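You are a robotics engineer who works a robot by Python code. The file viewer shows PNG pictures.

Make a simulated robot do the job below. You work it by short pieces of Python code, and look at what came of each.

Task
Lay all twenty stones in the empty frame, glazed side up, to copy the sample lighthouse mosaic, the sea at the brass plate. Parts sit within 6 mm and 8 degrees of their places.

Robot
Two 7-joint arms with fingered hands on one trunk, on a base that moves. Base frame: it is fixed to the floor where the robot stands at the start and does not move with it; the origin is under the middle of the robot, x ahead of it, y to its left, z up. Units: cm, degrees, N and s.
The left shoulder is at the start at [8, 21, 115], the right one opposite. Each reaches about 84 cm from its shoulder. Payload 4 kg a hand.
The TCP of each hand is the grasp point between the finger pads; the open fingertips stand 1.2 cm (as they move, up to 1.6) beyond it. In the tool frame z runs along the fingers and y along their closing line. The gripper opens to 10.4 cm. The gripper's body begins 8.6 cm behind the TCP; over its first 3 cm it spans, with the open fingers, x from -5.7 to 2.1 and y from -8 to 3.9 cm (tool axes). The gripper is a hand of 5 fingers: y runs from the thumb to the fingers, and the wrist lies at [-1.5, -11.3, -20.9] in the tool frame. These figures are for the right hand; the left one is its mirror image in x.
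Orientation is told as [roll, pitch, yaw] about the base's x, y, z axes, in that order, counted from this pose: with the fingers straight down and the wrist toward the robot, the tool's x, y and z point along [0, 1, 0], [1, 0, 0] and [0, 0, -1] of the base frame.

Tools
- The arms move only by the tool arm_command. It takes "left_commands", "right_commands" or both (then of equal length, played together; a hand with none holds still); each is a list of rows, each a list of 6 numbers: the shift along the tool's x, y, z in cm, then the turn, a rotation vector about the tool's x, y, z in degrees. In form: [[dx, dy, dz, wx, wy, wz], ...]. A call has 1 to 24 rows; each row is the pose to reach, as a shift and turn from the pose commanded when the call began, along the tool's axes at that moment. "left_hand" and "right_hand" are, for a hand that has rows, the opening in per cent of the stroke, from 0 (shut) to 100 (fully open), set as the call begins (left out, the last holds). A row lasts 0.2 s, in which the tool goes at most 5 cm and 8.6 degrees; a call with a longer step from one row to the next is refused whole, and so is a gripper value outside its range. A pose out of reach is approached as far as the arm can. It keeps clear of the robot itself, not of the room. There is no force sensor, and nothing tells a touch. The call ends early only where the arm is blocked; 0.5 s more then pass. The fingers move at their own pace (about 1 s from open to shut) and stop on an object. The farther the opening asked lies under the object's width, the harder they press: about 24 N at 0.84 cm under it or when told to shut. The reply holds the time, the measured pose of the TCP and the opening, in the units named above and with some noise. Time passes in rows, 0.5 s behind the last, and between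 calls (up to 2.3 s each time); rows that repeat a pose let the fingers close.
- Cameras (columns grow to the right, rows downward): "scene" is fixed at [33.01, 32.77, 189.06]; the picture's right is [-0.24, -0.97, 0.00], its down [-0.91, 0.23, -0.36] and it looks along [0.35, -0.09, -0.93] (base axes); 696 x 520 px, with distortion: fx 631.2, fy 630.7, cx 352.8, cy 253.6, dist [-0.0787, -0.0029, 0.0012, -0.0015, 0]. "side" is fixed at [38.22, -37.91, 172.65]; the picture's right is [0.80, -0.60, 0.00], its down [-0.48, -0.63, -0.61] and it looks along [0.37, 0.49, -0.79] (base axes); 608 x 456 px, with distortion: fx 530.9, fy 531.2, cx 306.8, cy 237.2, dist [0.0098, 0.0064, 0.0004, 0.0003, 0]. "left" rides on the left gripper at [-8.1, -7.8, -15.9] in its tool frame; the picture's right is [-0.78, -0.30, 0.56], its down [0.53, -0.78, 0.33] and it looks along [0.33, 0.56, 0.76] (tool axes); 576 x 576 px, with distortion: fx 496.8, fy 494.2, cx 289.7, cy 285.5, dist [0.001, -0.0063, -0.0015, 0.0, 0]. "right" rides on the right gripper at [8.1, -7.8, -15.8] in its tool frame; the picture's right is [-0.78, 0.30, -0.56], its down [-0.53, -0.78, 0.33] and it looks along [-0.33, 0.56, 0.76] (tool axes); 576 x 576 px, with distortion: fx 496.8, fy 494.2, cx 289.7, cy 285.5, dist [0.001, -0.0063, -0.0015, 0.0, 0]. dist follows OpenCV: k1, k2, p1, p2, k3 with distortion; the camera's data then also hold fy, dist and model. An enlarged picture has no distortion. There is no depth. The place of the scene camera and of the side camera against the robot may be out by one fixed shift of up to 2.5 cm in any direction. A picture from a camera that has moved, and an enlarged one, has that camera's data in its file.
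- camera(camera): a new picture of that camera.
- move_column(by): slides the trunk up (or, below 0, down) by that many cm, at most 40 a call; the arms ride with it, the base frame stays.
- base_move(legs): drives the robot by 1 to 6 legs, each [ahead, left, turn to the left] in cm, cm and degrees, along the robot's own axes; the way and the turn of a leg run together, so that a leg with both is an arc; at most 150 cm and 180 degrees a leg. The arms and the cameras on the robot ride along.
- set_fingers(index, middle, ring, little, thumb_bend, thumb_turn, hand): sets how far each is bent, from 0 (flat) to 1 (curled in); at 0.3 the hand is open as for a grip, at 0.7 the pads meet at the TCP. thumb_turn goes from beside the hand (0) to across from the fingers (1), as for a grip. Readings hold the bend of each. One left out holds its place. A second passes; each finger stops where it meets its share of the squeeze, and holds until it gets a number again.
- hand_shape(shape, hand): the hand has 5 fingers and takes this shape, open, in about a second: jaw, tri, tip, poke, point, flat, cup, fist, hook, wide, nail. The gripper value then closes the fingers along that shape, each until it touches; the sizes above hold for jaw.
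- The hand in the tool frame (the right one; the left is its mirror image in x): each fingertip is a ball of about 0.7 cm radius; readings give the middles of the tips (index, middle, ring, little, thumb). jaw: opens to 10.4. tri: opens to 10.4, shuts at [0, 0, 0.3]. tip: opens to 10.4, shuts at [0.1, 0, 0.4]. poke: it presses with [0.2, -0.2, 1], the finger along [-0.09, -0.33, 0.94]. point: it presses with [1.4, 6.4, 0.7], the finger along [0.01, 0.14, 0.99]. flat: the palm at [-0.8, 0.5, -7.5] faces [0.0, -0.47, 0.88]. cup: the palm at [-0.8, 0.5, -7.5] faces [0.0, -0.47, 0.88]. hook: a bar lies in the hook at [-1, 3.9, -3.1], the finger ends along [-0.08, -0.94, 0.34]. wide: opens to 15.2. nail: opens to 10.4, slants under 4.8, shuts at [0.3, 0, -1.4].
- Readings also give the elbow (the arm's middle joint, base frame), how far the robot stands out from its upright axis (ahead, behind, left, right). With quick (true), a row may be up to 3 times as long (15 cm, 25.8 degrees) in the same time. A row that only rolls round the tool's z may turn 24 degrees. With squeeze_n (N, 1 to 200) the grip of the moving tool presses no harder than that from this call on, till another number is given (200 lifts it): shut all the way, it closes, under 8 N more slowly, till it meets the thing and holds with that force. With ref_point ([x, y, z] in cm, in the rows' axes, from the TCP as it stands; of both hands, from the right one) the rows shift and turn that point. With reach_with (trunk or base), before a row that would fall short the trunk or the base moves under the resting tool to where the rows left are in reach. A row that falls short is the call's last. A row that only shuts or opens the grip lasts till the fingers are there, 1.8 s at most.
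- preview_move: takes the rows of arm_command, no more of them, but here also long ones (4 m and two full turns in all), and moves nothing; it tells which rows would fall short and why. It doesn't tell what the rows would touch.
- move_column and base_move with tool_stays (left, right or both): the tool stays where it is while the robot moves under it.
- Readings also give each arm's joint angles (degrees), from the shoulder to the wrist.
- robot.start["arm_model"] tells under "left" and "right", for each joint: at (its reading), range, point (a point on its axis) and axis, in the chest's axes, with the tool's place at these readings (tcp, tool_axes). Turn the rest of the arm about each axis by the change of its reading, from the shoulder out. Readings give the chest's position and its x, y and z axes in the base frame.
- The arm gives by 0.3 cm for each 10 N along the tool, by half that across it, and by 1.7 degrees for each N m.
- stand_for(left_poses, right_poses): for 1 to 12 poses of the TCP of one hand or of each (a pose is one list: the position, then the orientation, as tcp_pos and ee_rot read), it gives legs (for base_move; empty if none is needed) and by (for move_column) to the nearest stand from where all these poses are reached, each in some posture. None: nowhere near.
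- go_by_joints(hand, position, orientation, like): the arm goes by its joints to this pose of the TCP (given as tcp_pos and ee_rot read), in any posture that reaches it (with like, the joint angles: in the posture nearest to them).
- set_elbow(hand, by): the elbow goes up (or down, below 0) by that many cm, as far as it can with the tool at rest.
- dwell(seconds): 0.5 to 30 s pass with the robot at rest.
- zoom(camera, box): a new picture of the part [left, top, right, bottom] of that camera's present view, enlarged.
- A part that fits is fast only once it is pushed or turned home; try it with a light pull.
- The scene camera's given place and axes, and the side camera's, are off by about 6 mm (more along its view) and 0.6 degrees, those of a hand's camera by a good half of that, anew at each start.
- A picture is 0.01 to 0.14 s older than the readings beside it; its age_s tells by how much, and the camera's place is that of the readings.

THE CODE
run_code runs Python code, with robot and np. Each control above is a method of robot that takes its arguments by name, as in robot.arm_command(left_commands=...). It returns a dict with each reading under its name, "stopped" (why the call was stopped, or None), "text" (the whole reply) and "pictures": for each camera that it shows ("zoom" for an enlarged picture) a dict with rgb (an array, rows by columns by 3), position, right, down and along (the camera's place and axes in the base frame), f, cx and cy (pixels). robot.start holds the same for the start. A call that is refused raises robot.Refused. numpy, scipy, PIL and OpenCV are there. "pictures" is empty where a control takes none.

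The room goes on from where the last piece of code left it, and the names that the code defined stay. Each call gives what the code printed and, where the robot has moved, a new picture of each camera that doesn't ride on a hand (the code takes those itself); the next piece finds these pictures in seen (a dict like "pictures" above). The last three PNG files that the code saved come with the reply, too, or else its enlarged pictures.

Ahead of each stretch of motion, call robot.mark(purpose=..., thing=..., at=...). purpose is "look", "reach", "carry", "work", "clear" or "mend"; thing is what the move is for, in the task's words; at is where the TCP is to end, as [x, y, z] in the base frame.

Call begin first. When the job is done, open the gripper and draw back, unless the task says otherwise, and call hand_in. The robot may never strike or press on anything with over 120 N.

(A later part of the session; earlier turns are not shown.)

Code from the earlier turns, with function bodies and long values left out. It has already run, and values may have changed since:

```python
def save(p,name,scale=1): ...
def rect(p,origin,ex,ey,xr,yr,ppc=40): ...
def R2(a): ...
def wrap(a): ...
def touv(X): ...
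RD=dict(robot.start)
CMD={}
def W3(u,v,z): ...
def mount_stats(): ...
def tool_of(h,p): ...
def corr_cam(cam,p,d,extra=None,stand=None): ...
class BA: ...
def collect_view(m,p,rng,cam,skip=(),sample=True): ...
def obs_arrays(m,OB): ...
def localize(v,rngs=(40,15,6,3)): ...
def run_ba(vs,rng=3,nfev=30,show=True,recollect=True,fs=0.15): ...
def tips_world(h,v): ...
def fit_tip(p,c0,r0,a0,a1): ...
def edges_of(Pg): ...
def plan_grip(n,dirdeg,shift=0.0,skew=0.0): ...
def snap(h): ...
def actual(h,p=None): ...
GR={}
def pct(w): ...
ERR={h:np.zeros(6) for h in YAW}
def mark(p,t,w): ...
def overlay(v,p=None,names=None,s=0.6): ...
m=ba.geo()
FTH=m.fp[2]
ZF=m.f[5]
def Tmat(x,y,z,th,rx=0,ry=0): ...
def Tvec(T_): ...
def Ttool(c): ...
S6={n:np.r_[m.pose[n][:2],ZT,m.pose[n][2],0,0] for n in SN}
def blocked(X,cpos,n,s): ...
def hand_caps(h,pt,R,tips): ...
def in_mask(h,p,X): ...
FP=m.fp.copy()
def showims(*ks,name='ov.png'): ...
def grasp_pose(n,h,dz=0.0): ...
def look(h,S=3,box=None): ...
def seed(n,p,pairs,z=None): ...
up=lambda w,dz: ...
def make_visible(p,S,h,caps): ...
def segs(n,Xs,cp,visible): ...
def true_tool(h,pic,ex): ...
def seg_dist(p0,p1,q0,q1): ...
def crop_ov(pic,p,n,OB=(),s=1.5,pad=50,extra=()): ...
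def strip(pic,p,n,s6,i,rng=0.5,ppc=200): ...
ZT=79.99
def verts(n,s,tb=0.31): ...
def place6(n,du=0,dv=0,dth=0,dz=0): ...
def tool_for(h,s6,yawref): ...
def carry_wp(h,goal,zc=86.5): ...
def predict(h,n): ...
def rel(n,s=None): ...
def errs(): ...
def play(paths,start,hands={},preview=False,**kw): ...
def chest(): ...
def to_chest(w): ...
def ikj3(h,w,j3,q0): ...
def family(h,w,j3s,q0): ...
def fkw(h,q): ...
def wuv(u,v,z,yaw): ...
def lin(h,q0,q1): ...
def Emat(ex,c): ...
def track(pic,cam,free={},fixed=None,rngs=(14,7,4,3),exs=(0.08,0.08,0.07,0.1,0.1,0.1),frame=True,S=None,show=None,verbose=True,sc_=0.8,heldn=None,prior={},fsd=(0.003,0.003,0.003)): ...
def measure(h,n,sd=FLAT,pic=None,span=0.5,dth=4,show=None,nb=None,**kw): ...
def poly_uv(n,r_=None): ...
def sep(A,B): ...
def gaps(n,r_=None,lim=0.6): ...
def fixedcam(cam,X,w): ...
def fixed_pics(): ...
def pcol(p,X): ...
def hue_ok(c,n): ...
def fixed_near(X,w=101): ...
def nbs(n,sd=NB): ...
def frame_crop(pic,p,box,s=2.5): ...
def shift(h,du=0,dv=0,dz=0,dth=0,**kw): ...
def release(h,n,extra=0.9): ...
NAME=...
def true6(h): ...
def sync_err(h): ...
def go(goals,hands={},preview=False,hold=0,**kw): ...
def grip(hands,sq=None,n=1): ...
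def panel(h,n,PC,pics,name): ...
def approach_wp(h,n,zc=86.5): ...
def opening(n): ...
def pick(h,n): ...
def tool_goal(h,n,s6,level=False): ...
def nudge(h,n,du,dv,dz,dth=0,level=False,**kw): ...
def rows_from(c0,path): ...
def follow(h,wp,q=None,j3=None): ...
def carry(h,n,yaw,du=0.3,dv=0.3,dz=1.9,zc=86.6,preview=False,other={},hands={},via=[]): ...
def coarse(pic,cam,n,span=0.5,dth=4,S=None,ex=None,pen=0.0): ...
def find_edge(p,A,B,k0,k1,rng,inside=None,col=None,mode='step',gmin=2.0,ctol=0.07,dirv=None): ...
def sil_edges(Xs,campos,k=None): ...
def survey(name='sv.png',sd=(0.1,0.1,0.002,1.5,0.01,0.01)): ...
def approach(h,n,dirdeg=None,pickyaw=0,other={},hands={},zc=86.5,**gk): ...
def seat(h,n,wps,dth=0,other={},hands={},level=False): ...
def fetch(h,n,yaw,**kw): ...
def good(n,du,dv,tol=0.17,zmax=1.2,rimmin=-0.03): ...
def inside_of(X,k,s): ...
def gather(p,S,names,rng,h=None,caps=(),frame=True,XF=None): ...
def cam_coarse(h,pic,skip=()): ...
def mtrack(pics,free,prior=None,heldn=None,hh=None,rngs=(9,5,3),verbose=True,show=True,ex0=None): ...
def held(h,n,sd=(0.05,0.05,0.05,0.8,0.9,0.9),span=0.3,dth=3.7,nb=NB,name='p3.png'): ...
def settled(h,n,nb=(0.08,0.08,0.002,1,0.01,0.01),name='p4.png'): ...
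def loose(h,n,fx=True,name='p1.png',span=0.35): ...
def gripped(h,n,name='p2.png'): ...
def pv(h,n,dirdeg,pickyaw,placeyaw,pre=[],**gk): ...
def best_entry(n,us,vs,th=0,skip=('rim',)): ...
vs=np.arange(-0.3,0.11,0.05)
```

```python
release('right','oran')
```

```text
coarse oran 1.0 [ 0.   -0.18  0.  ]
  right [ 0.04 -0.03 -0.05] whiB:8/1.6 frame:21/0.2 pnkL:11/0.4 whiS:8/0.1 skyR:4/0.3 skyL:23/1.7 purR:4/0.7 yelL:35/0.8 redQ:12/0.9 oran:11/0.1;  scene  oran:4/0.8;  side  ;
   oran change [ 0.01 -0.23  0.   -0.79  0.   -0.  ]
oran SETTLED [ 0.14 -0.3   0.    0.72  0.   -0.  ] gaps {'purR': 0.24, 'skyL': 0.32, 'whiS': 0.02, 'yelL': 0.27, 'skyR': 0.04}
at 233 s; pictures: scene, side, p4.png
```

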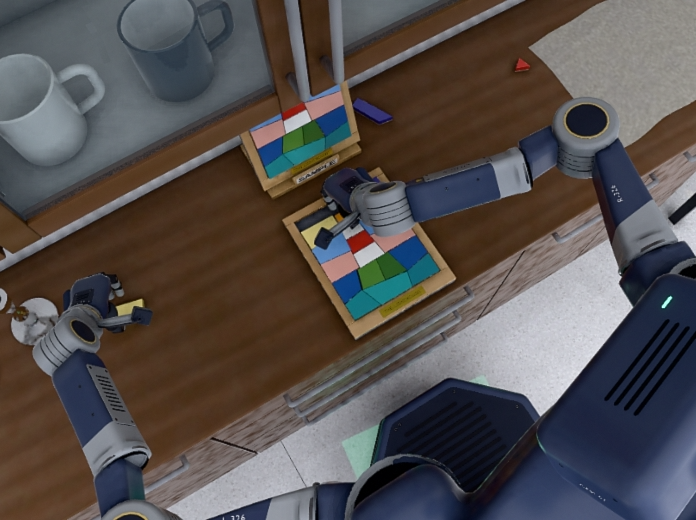

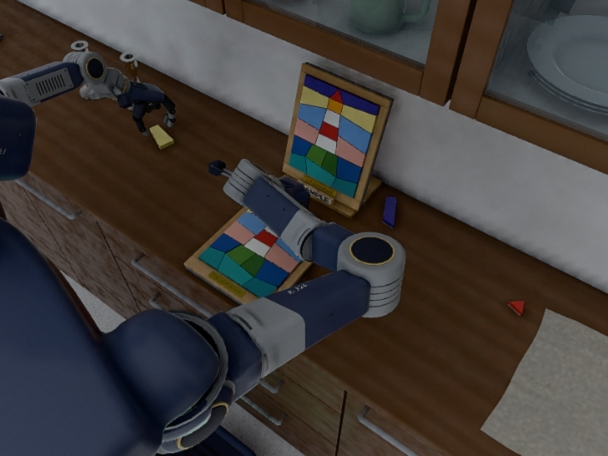

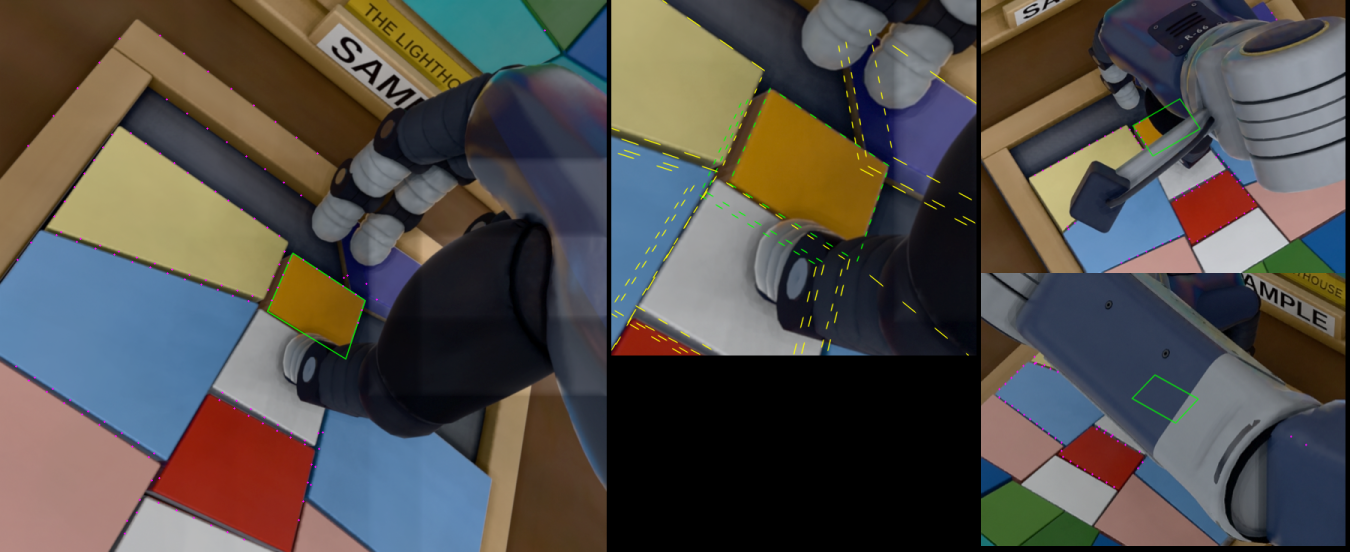

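```python
n='redT'; print(touv([S6[n][:3]]), wrap(S6[n][3]-FTH), m.poly[n].round(2).tolist())
pics=fixed_near(S6[n][:3]); PC=mtrack(pics,{n:(0.1,0.1,0.002,2,0.01,0.01)},rngs=(5,4,3))
print(touv([S6[n][:3]]), wrap(S6[n][3]-FTH))
U3=np.r_[R2(FP[2])[:,0],0]; V3=np.r_[R2(FP[2])[:,1],0]
c=S6[n][:3].copy(); c[2]=ZT+0.6
ims=[rect(PC[k],c,U3,V3,(-6,6),(-6,6),50) for k in PC]
save(np.hstack(ims),'rt.png')
```

```text
[[49.20777325 18.06078455 79.99      ]] -20.183000296386467 [[-1.6, -0.81], [1.6, -0.81], [0.0, 1.63]]
  scene  redT:20/0.3;  side  redT:25/0.2;
   redT change [ 0.   -0.   -0.    0.95  0.    0.  ]
[[49.21082473 18.06432983 79.98987563]] -19.230247045983532
at 233 s; pictures: rt.png
```

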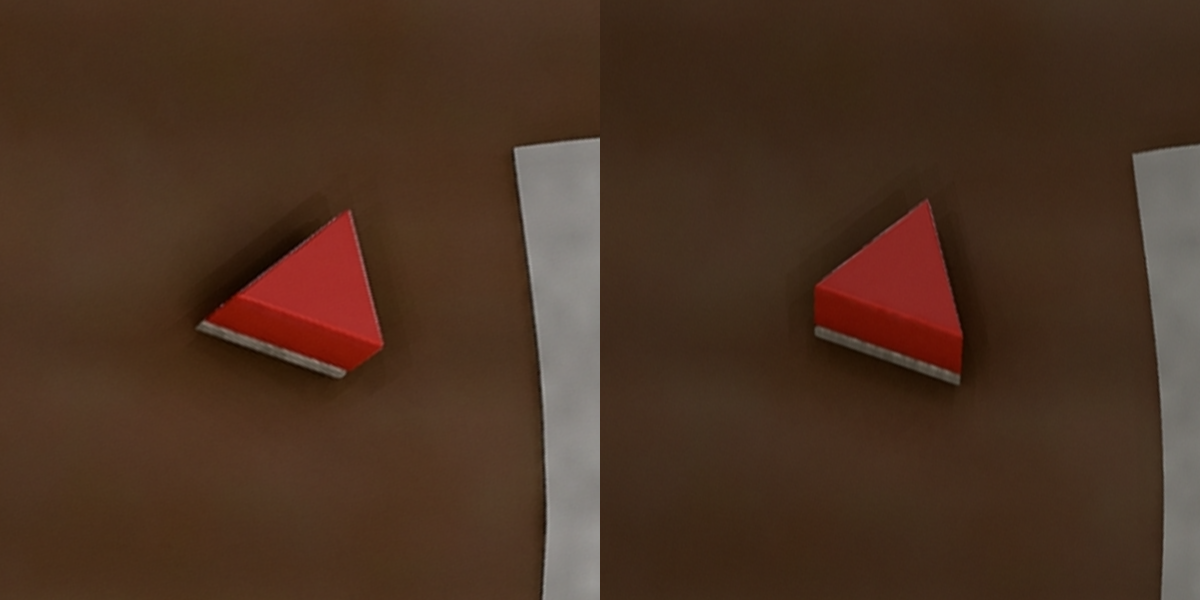

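```python
GR['redT']=dict(c=np.array([0,0.05]),rel=0.0,w=1.9,pickyaw=-20)
approach('right','redT',None)
survey()
```

```text
redT pick yaw -19 every row is in reach
right rows 15 off [ 0.21 -0.03 -0.07  0.13  0.09 -0.15] q [50, 80, -95, 44, 75, -44, 20] elb [ 46. -23. 110.] t 236.6
  coarse redT 0.96 [ 0.12 -0.09  0.  ]
  right [-0.12  0.07  0.02] redT:17/0.5;  scene  redT:10/0.1;
redT tcp over counter 4.02 hand off grasp [ 0.08  0.06  2.34  0.09  0.13 -0.12]
  purR [ 0.06 -0.09  1.85] {'oran': 0.21, 'rimR': 0.03, 'rimT': 0.06}
  teaL [-0.1  -0.06  0.45] {'teaM': 0.09, 'bluL': 0.2, 'grnL': 0.21, 'rimL': 0.01, 'rimB': 0.04}
  teaM [-0.08 -0.13  0.25] {'teaL': 0.09, 'teaR': -0.01, 'bluL': 0.34, 'grnL': 0.08, 'grnD': 0.15, 'bluR': 0.16, 'rimB': -0.03}
  teaR [-0.15 -0.09 -0.72] {'teaM': -0.01, 'grnD': 0.17, 'bluR': 0.0, 'rimR': 0.25, 'rimB': -0.01}
  bluL [-0.09  0.05  0.26] {'teaL': 0.2, 'teaM': 0.34, 'grnL': 0.22, 'pnkL': -0.06, 'rimL': 0.02}
  grnL [-0.02 -0.15  1.03] {'teaL': 0.21, 'teaM': 0.08, 'bluL': 0.22, 'pnkL': 0.17, 'grnD': 0.09, 'whiB': -0.06}
  pnkL [-0.11 -0.11  0.02] {'bluL': -0.06, 'grnL': 0.17, 'skyL': 0.08, 'whiB': 0.06, 'redQ': 0.09, 'rimL': 0.01}
  skyL [-0.03 -0.14  0.26] {'pnkL': 0.08, 'redQ': -0.01, 'whiS': -0.05, 'yelL': 0.09, 'oran': 0.31, 'rimL': 0.09}
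  grnD [-0.01 -0.05  1.55] {'teaM': 0.15, 'teaR': 0.17, 'grnL': 0.09, 'whiB': -0.05, 'bluR': -0.05, 'pnkR': 0.04}
  whiB [-0.14 -0.27  1.49] {'grnL': -0.06, 'pnkL': 0.06, 'grnD': -0.05, 'redQ': 0.06, 'pnkR': 0.08}
  redQ [-0.15 -0.28  0.6 ] {'pnkL': 0.09, 'skyL': -0.01, 'whiB': 0.06, 'whiS': 0.06, 'pnkR': 0.09, 'skyR': 0.13}
  whiS [-0.17 -0.27 -1.15] {'skyL': -0.05, 'redQ': 0.06, 'yelL': 0.25, 'skyR': 0.09, 'oran': 0.02}
  bluR [-0.14 -0.09  1.76] {'teaM': 0.16, 'teaR': 0.0, 'grnD': -0.05, 'pnkR': 0.09, 'rimR': 0.2}
  pnkR [-0.17 -0.06  0.61] {'grnD': 0.04, 'whiB': 0.08, 'redQ': 0.09, 'bluR': 0.09, 'skyR': -0.01, 'rimR': 0.27}
  yelL [-0.01 -0.11  0.81] {'skyL': 0.09, 'whiS': 0.25, 'oran': 0.26, 'rimL': 0.09}
  skyR [-0.16 -0.18  0.43] {'redQ': 0.13, 'whiS': 0.09, 'pnkR': -0.01, 'oran': 0.03, 'rimR': 0.25}
  oran [ 0.14 -0.31  0.56] {'purR': 0.21, 'skyL': 0.31, 'whiS': 0.02, 'yelL': 0.26, 'skyR': 0.03}
at 237 s; pictures: scene, side, p1.png, sv.png
```

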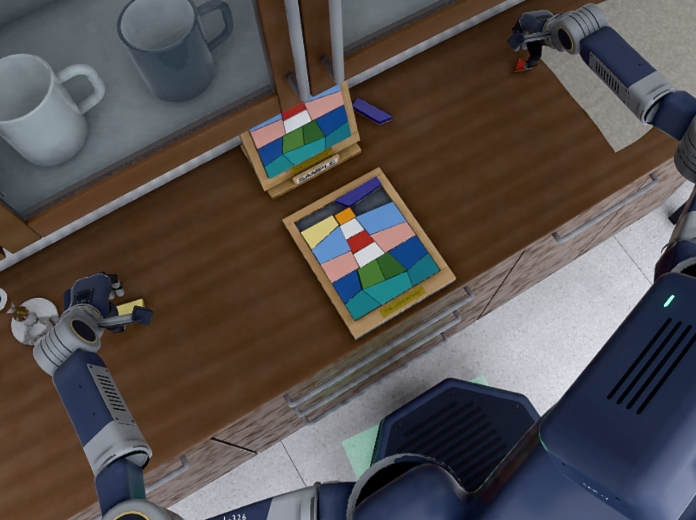

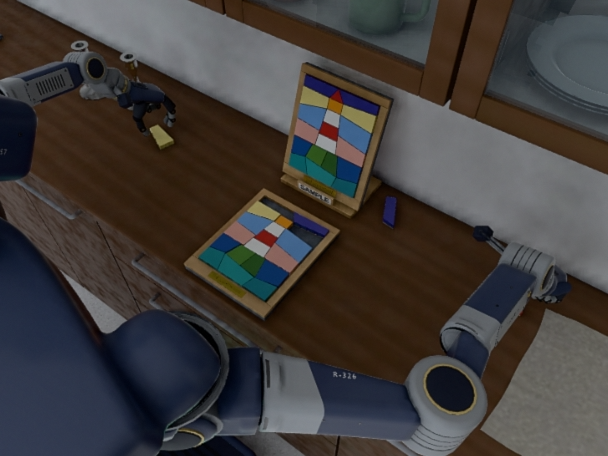

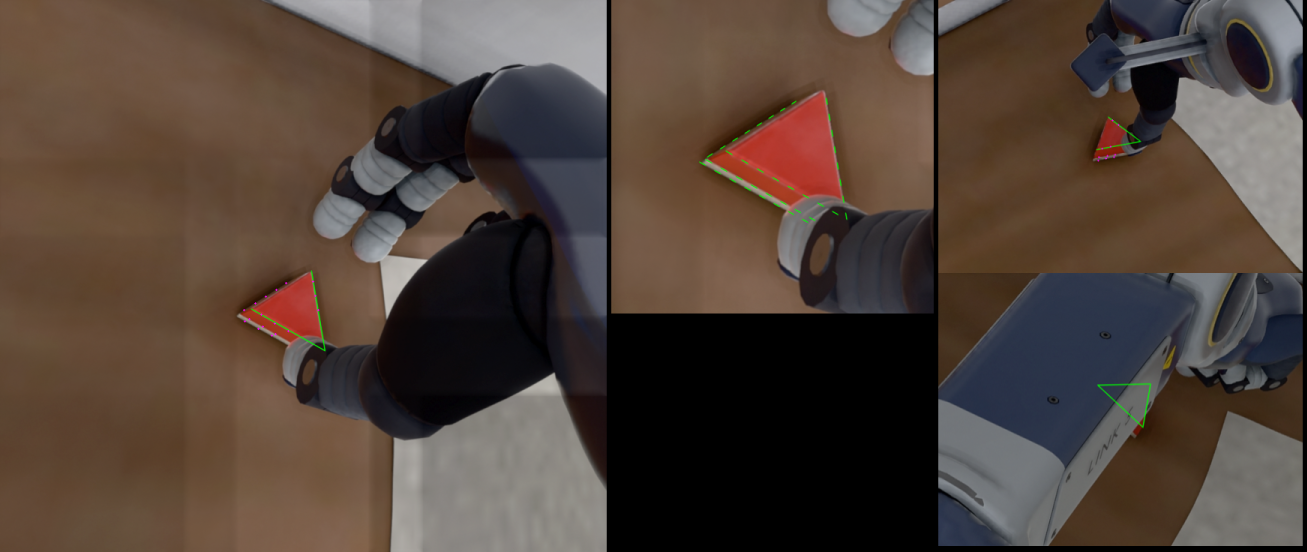

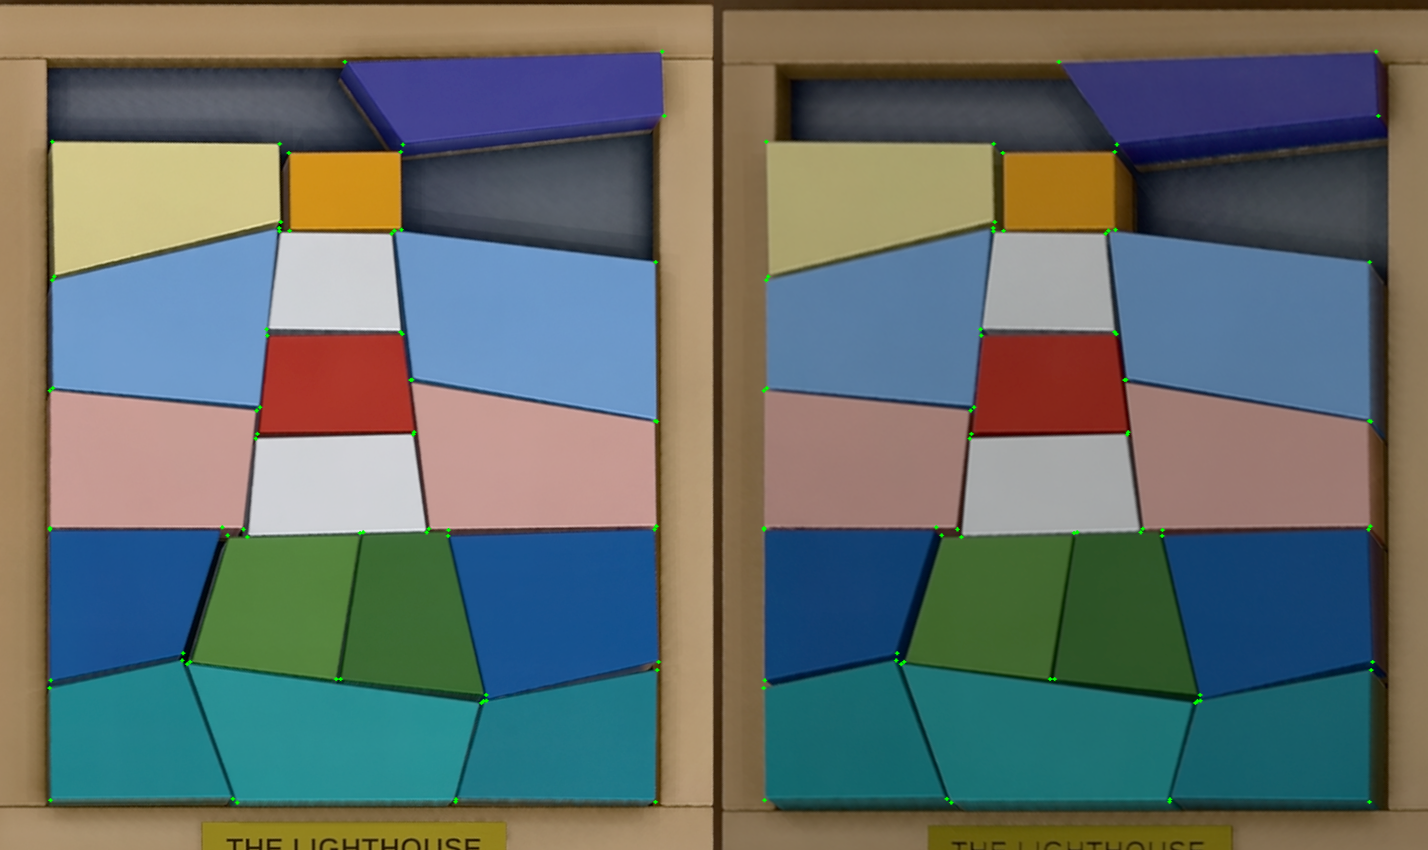

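```python
vs=np.arange(-0.4,0.01,0.05); print('     ',' '.join('%5.2f'%x for x in vs)); best_entry('yelR',np.arange(-0.1,1.65,0.2),vs,th=0.8)
print(gaps('yelR',np.array([-0.1,-0.17,0,0.5])))
loose('left','yelR',name=None); fetch('left','yelR',4,du=1.1,dv=-0.18)
```

```text
-0.40 -0.35 -0.30 -0.25 -0.20 -0.15 -0.10 -0.05 -0.00
-0.10 -0.13 -0.13 -0.13 -0.13 -0.13 -0.13 -0.13 -0.13 -0.13
 0.10 -0.11 -0.06 -0.01  0.04  0.07  0.07  0.07  0.02 -0.03
 0.30 -0.08 -0.03  0.02  0.07  0.12  0.14  0.09  0.04 -0.01
 0.50 -0.06 -0.01  0.04  0.09  0.14  0.17  0.12  0.07  0.02
 0.70 -0.03  0.02  0.07  0.12  0.17  0.19  0.14  0.09  0.04
 0.90 -0.01  0.04  0.09  0.14  0.19  0.21  0.16  0.11  0.06
 1.10  0.01  0.06  0.11  0.16  0.21  0.23  0.18  0.13  0.08
 1.30  0.04  0.09  0.14  0.19  0.24  0.25  0.20  0.15  0.10
 1.50  0.06  0.11  0.16  0.21  0.26  0.27  0.22  0.17  0.13
{'purR': 0.1, 'whiS': 0.21, 'skyR': 0.12, 'oran': -0.13, 'rimR': 0.2}
  coarse yelR 0.94 [-0.09 -0.09  0.  ]
  left [ 0.06  0.04 -0.  ] yelR:54/0.2;  scene  yelR:13/0.0;  side  yelR:46/0.2;
yelR tcp over counter 4.30 hand off grasp [-0.23  0.06  2.62 -0.09  0.11  0.  ]
left rows 3 off [ 0.12 -0.03 -0.11 -0.2   0.12  0.09] q [61, 80, -102, 53, 107, -41, -30] elb [-47. -28. 111.] t 238.0
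  coarse yelR 0.9 [ 0.06 -0.03  0.  ]
  left [-0.09  0.02  0.05] yelR:46/0.1;  scene  yelR:14/0.3;  side  yelR:46/0.1;
yelR tcp over counter 1.62 hand off grasp [ 0.02 -0.02 -0.06 -0.04  0.13  0.09]
  coarse yelR 0.91 [-0.03 -0.06  0.  ]
  left [-0.04  0.07  0.06] yelR:33/0.2;  scene  yelR:13/0.5;  side  yelR:38/0.3;
   yelR change [ 0.06  0.01 -0.02  0.16 -0.05  0.02]
yelR IN HAND [ 0.07 -0.02  1.68] tips [[-0.76, 2.11, 0.43], [0.81, 2.04, 0.4], [-0.03, -2.34, 0.28]] span-w 1.22
(15, 'every row is in reach')
left rows 15 off [ 0.13 -0.06 -0.14  0.02 -0.28 -0.13] q [0, 92, -112, 75, 57, -66, 94] elb [-21. -11. 117.] t 243.5
  coarse yelR 0.88 [0.03 0.06 0.6 ]
  left [-0.02 -0.02 -0.01] frame:19/0.4 sample:5/0.7 skyR:19/0.1 yelR:33/0.2 purR:4/0.2;  scene  yelR:9/0.3;  side  yelR:27/0.2;
yelR REL [ 1.2  -0.07  1.78  0.5  -1.62 -0.36] slip [-0.    0.04  0.03  0.4  -0.4  -1.56] gaps {'purR': 0.14, 'skyR': 0.37, 'rimR': -1.1} tcp over floor 3.44
at 244 s; pictures: scene, side, p2.png, p3.png
```

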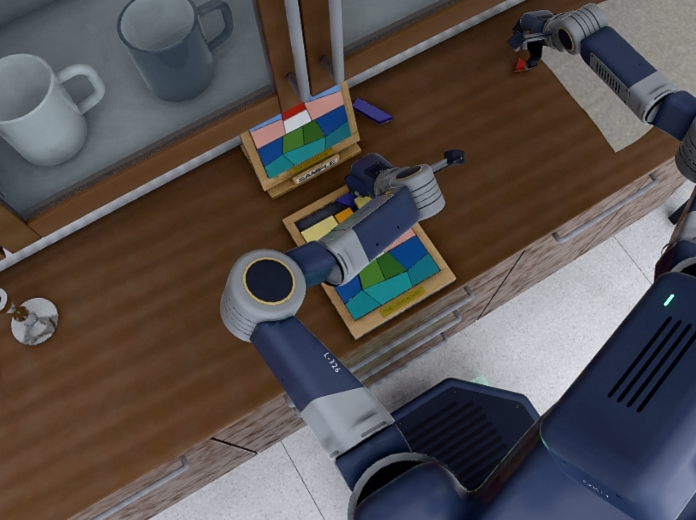

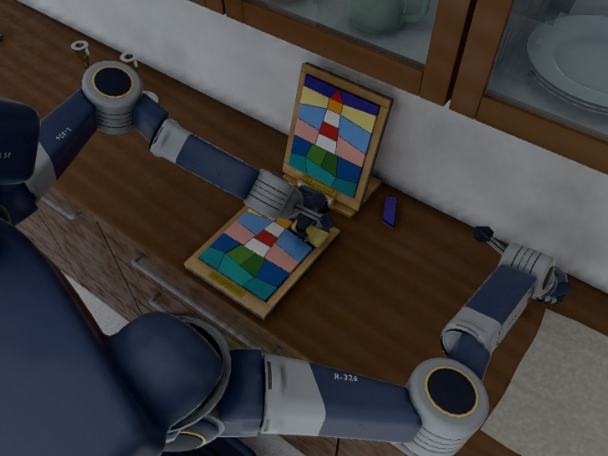

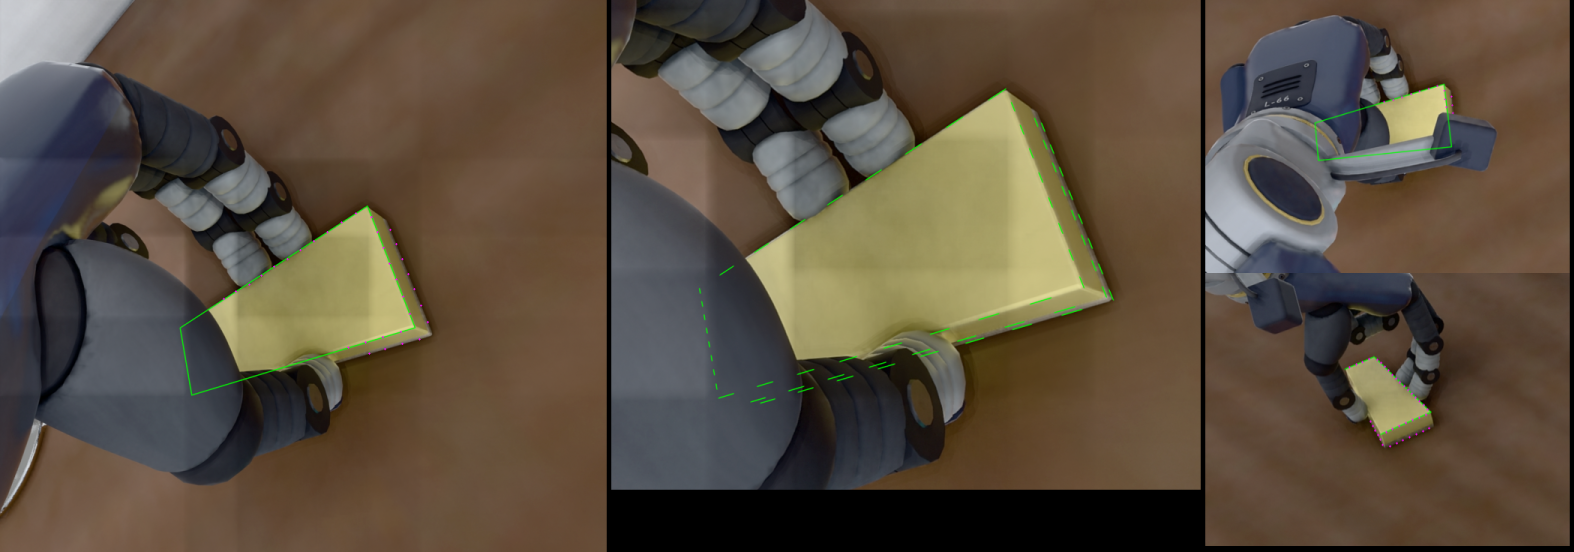

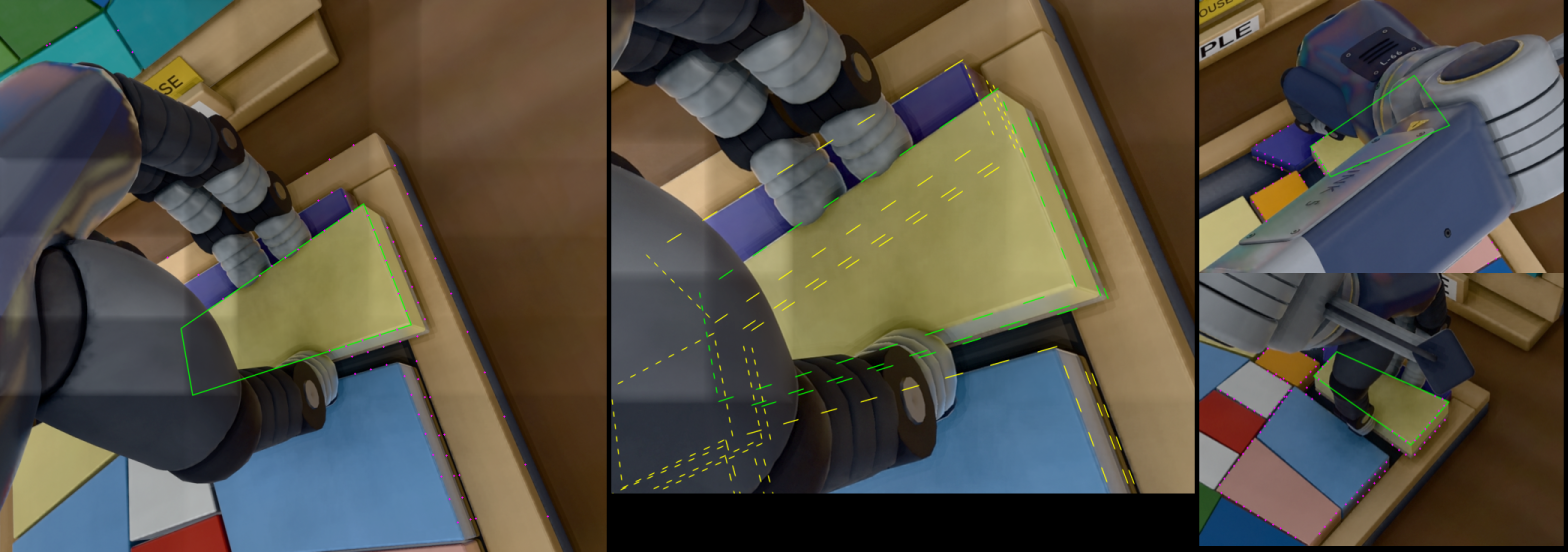

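```python
def corner_z(n):
    T_=Tmat(*S6[n]); P_=np.c_[m.poly[n],np.zeros(len(m.poly[n])),np.ones(len(m.poly[n]))]; return ((P_@T_.T)[:,2]-ZF).round(2)
print(corner_z('yelR'))
seat('left','yelR',[(1.1,-0.18,2.76),(-0.15,-0.16,2.74)],dth=0.6)
print(corner_z('yelR')); good('yelR',-0.15,-0.16,rimmin=0.1)
```

```text
[1.67 1.89 1.88 1.66]
left rows 6 off [-0.02  0.02 -0.01 -0.15 -0.1   0.01] q [2, 91, -112, 77, 56, -66, 94] elb [-23. -11. 116.] t 245.2
  coarse yelR 0.93 [0.   0.03 0.  ]
  left [ 0.09  0.04 -0.03] frame:23/0.2 skyR:23/0.3 yelR:30/0.1 purR:7/0.2;  scene  yelR:5/0.7;  side  yelR:24/0.3;
   oran change [-0.04  0.16  0.    0.02 -0.    0.  ]
yelR REL [-0.19 -0.08  1.05  0.53 -1.66 -0.44] slip [ 0.    0.04  0.03  0.44 -0.43 -1.63] gaps {'purR': 0.02, 'whiS': 0.29, 'skyR': 0.19, 'oran': -0.06, 'rimR': 0.29} tcp over floor 2.70
[0.93 1.16 1.15 0.92]
good
at 245 s; pictures: scene, side, p3.png
```

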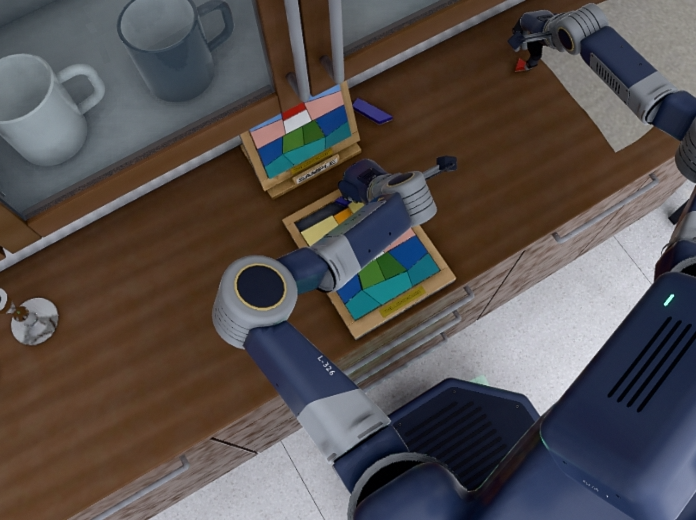

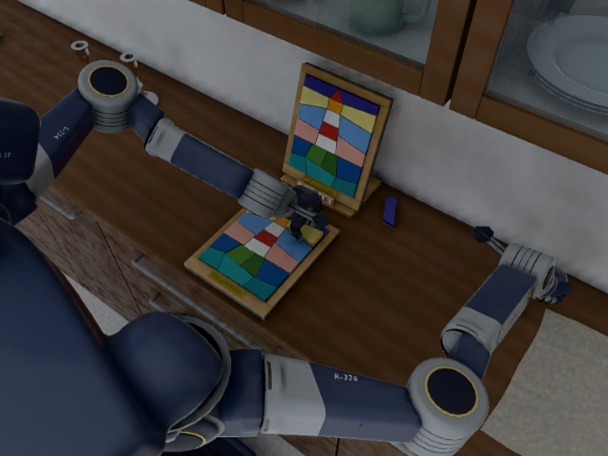

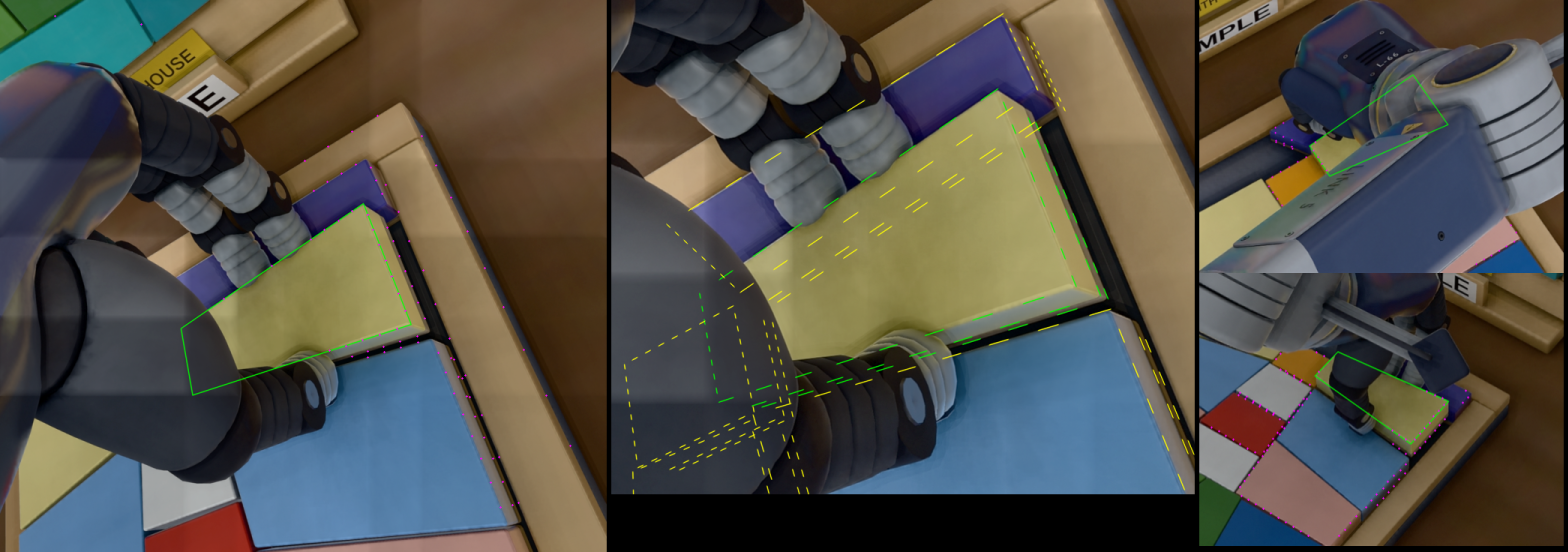

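```python
release('left','yelR')
```

```text
coarse yelR 0.93 [-0.03 -0.15  0.  ]
  left [ 0.06  0.02 -0.02] frame:23/0.3 skyR:23/0.5 yelR:26/0.8 purR:16/0.5;  scene  yelR:5/0.9;  side  yelR:16/0.2;
   yelR change [-0.06 -0.14 -0.    0.78 -0.    0.  ]
yelR SETTLED [-0.07 -0.18 -0.    1.32 -0.    0.  ] gaps {'purR': 0.18, 'whiS': 0.22, 'skyR': 0.09, 'oran': 0.08, 'rimR': 0.15}
at 247 s; pictures: scene, side, p4.png
```

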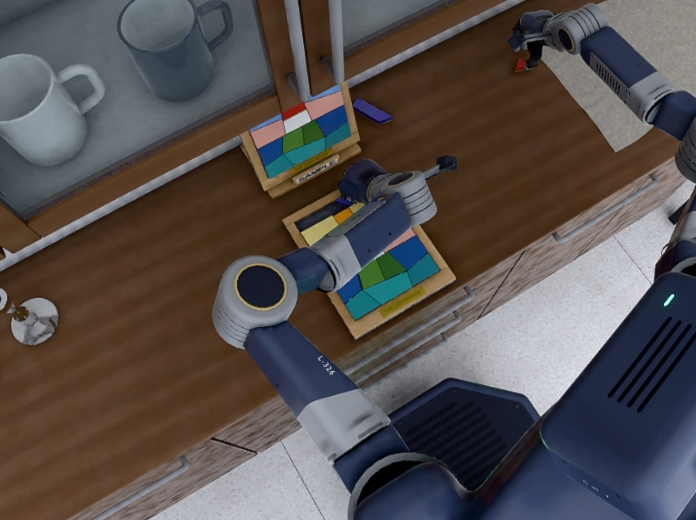

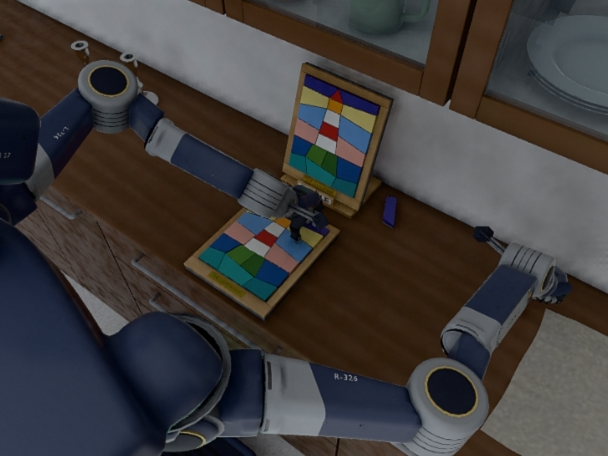

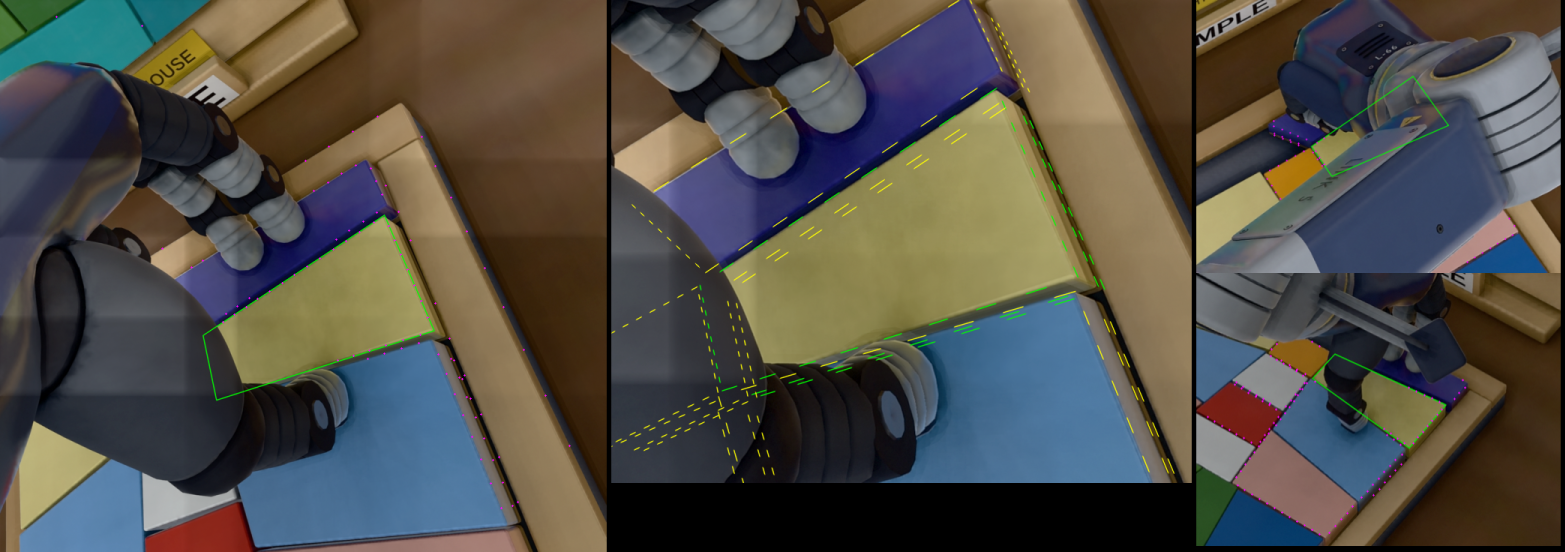

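```python
h='left'; ERR[h]=np.clip(ERR[h],-0.1,0.1)*[1,1,0.5,0.5,0.5,0.5]
c=CMD[h]+ERR[h]; a=c.copy(); a[2]=87.5; w=wuv(-27,-4,94,-15)
kw=dict(wmax=8.45,v0=1.8,v1=1.2,acc=1.6,rad=2.2)
t=go({h:[a,w]},preview=True,**kw); print(t)
if 'every row' in t:
    mark('clear',NAME['yelR'],w); go({h:[a,w]},**kw)
    survey()
    h='right'; n='redT'; loose(h,n,name=None)
    g=grasp_pose(n,h); mark('reach',NAME[n],g)
    go({h:[g]},vmax=1.2,v0=1.2,v1=0.5); loose(h,n)
    print(np.array(RD['right_fingertips']))
```

```text
every row is in reach
left rows 11 off [-0.06  0.    0.1   0.16  0.03 -0.16] q [81, 102, -98, 116, 82, -43, 26] elb [-49. -38. 122.] t 250.0
  purR [ 0.07 -0.1   1.85] {'oran': 0.34, 'yelR': 0.14, 'rimR': 0.03, 'rimT': 0.07}
  teaL [-0.1  -0.06  0.48] {'teaM': 0.09, 'bluL': 0.2, 'grnL': 0.21, 'rimL': 0.01, 'rimB': 0.03}
  teaM [-0.08 -0.13  0.25] {'teaL': 0.09, 'teaR': -0.01, 'bluL': 0.34, 'grnL': 0.08, 'grnD': 0.15, 'bluR': 0.16, 'rimB': -0.03}
  teaR [-0.15 -0.09 -0.72] {'teaM': -0.01, 'grnD': 0.17, 'bluR': 0.0, 'rimR': 0.25, 'rimB': -0.01}
  bluL [-0.09  0.05  0.26] {'teaL': 0.2, 'teaM': 0.34, 'grnL': 0.22, 'pnkL': -0.06, 'rimL': 0.02}
  grnL [-0.02 -0.15  1.01] {'teaL': 0.21, 'teaM': 0.08, 'bluL': 0.22, 'pnkL': 0.17, 'grnD': 0.09, 'whiB': -0.06}
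  pnkL [-0.11 -0.11  0.01] {'bluL': -0.06, 'grnL': 0.17, 'skyL': 0.08, 'whiB': 0.07, 'redQ': 0.09, 'rimL': 0.01}
  skyL [-0.03 -0.14  0.25] {'pnkL': 0.08, 'redQ': -0.01, 'whiS': -0.04, 'yelL': 0.1, 'oran': 0.11, 'rimL': 0.09}
  grnD [-0.01 -0.05  1.55] {'teaM': 0.15, 'teaR': 0.17, 'grnL': 0.09, 'whiB': -0.05, 'bluR': -0.05, 'pnkR': 0.04}
  whiB [-0.14 -0.27  1.49] {'grnL': -0.06, 'pnkL': 0.07, 'grnD': -0.05, 'redQ': 0.06, 'pnkR': 0.08}
  redQ [-0.15 -0.28  0.54] {'pnkL': 0.09, 'skyL': -0.01, 'whiB': 0.06, 'whiS': 0.06, 'pnkR': 0.09, 'skyR': 0.13}
  whiS [-0.18 -0.27 -0.87] {'skyL': -0.04, 'redQ': 0.06, 'yelL': 0.27, 'skyR': 0.1, 'oran': 0.04, 'yelR': 0.2}
  bluR [-0.14 -0.09  1.78] {'teaM': 0.16, 'teaR': 0.0, 'grnD': -0.05, 'pnkR': 0.09, 'rimR': 0.2}
  pnkR [-0.17 -0.06  0.6 ] {'grnD': 0.04, 'whiB': 0.08, 'redQ': 0.09, 'bluR': 0.09, 'skyR': -0.02, 'rimR': 0.27}
  yelL [-0.01 -0.11  0.81] {'skyL': 0.1, 'whiS': 0.27, 'oran': 0.06, 'rimL': 0.08}
  skyR [-0.15 -0.19  0.38] {'redQ': 0.13, 'whiS': 0.1, 'pnkR': -0.02, 'oran': 0.05, 'yelR': 0.08, 'rimR': 0.26}
  oran [-0.06 -0.3   0.67] {'purR': 0.34, 'skyL': 0.11, 'whiS': 0.04, 'yelL': 0.06, 'skyR': 0.05, 'yelR': 0.07}
  yelR [-0.09 -0.17  1.22] {'purR': 0.14, 'whiS': 0.2, 'skyR': 0.08, 'oran': 0.07, 'rimR': 0.17}
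  coarse redT 0.97 [ 0.03 -0.12  0.  ]
  right [-0.05  0.1  -0.  ] redT:18/0.2;  scene  redT:10/0.1;
redT tcp over counter 4.08 hand off grasp [-0.01  0.07  2.4   0.08  0.04 -0.  ]
right rows 3 off [-0.06 -0.11  0.04  0.01  0.11 -0.07] q [49, 78, -95, 41, 74, -42, 19] elb [ 46. -23. 109.] t 251.1
  coarse redT 0.97 [-0.03 -0.06 -0.6 ]
  right [0.   0.04 0.02] redT:25/0.3;  scene  redT:12/0.1;
redT tcp over counter 1.75 hand off grasp [-0.05 -0.07  0.07 -0.07  0.09 -0.06]
[[ 0.93  2.39  0.46]
 [-0.85  2.49  0.42]
 [-2.52 -0.72 -5.5 ]
 [-3.58 -0.81 -6.22]
 [ 0.03 -2.56  0.25]]
at 251 s; pictures: scene, side, sv.png, p1.png
```

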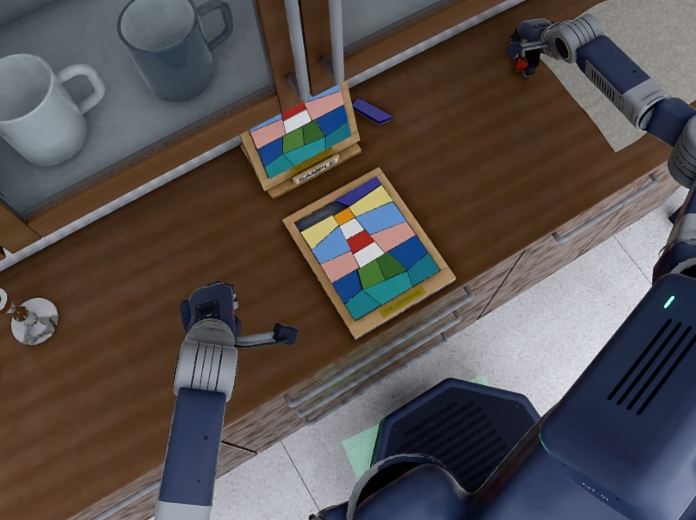

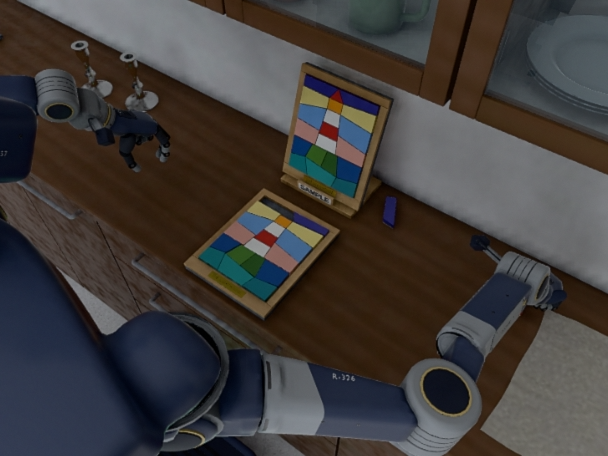

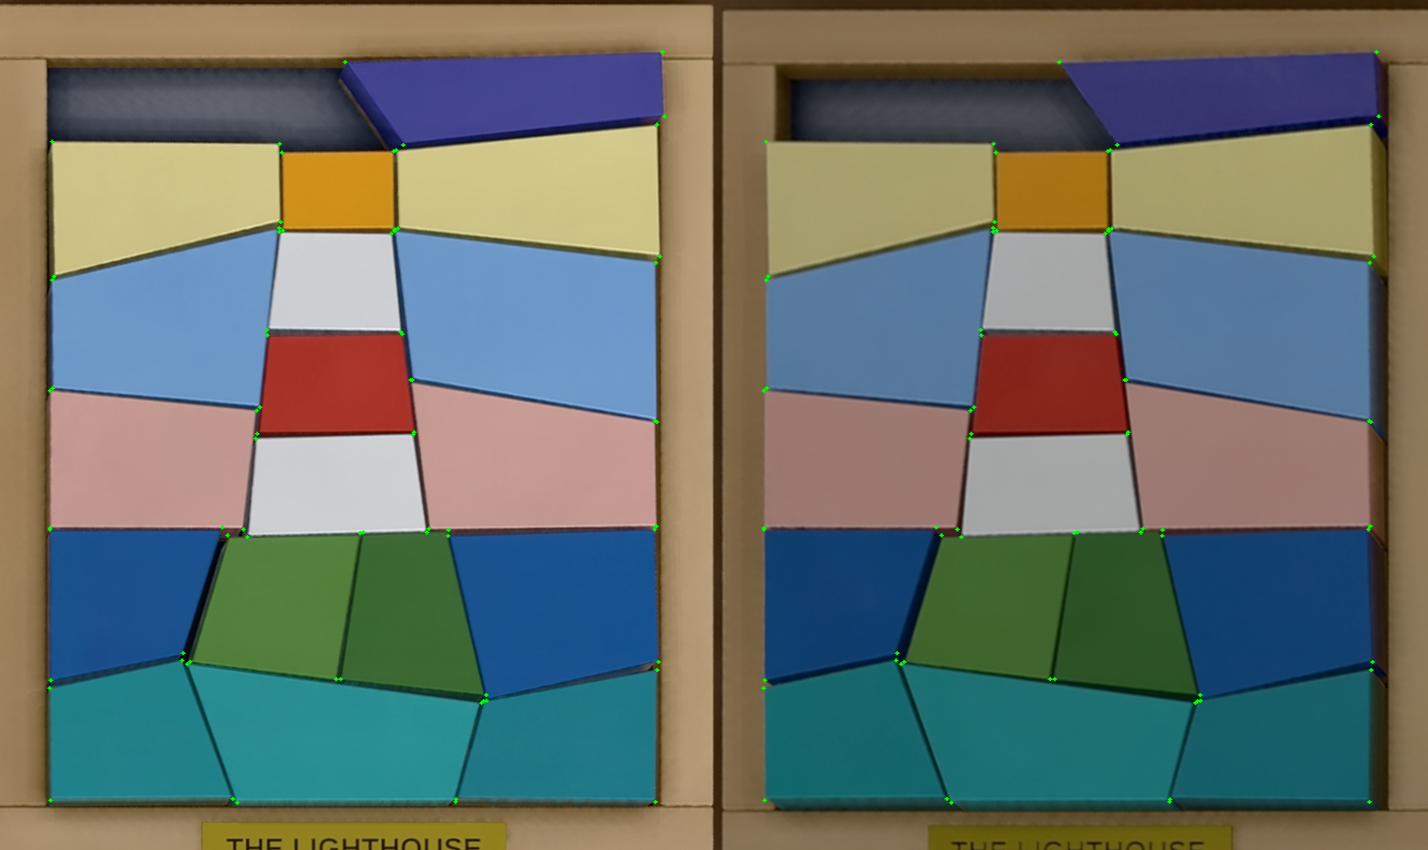

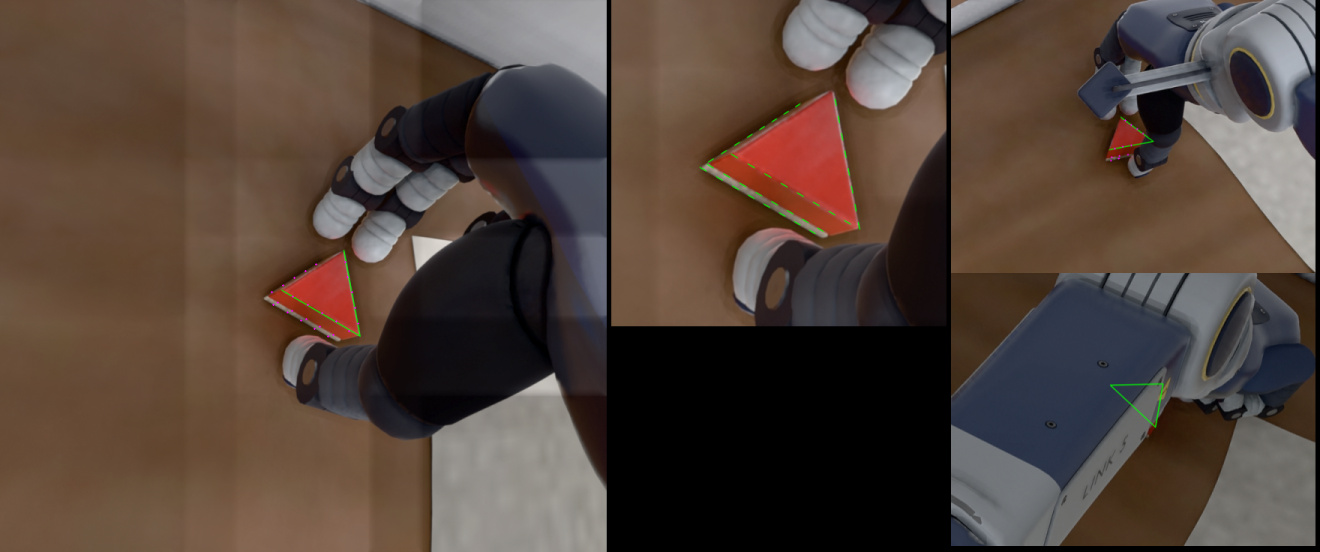

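```python
h='right'; n='redT'; GR[n]['zg']=1.62
g=grasp_pose(n,h); go({h:[g]},hands={h:0},hold=4,squeeze_n=5)
gripped(h,n); print(corner_z(n)+ZF-ZT, RD['right_opening'] if 'right_opening' in RD else [k for k in RD if 'right' in k])
```

```text
right rows 1 off [ 0.08 -0.07 -0.3  -0.06  0.14 -0.09] q [49, 78, -95, 41, 74, -42, 19] elb [ 46. -22. 109.] t 252.6
  coarse redT 0.91 [0.24 0.06 0.  ]
  right [0.09 0.01 0.05] redT:6/0.2;  scene  redT:4/0.4;
   redT change [ 0.29  0.03  0.   -0.35  0.02  0.11]
redT IN HAND [ 0.1  -0.06  1.38] tips [[0.92, 1.34, 0.4], [-0.86, 1.17, 0.37], [0.01, -1.33, 0.34]] span-w 0.69
[ 0.0066485 -0.0033515 -0.0033515] ['right_tcp_pos', 'right_ee_rot', 'right_grip_width', 'right_shape', 'right_bend', 'right_fingertips', 'right_joint angles', 'right_elbow', "right joints allow a turn about the tool's z of", 'right hand out of reach, approached as far as the arm can']
at 253 s; pictures: scene, side, p2.png
```

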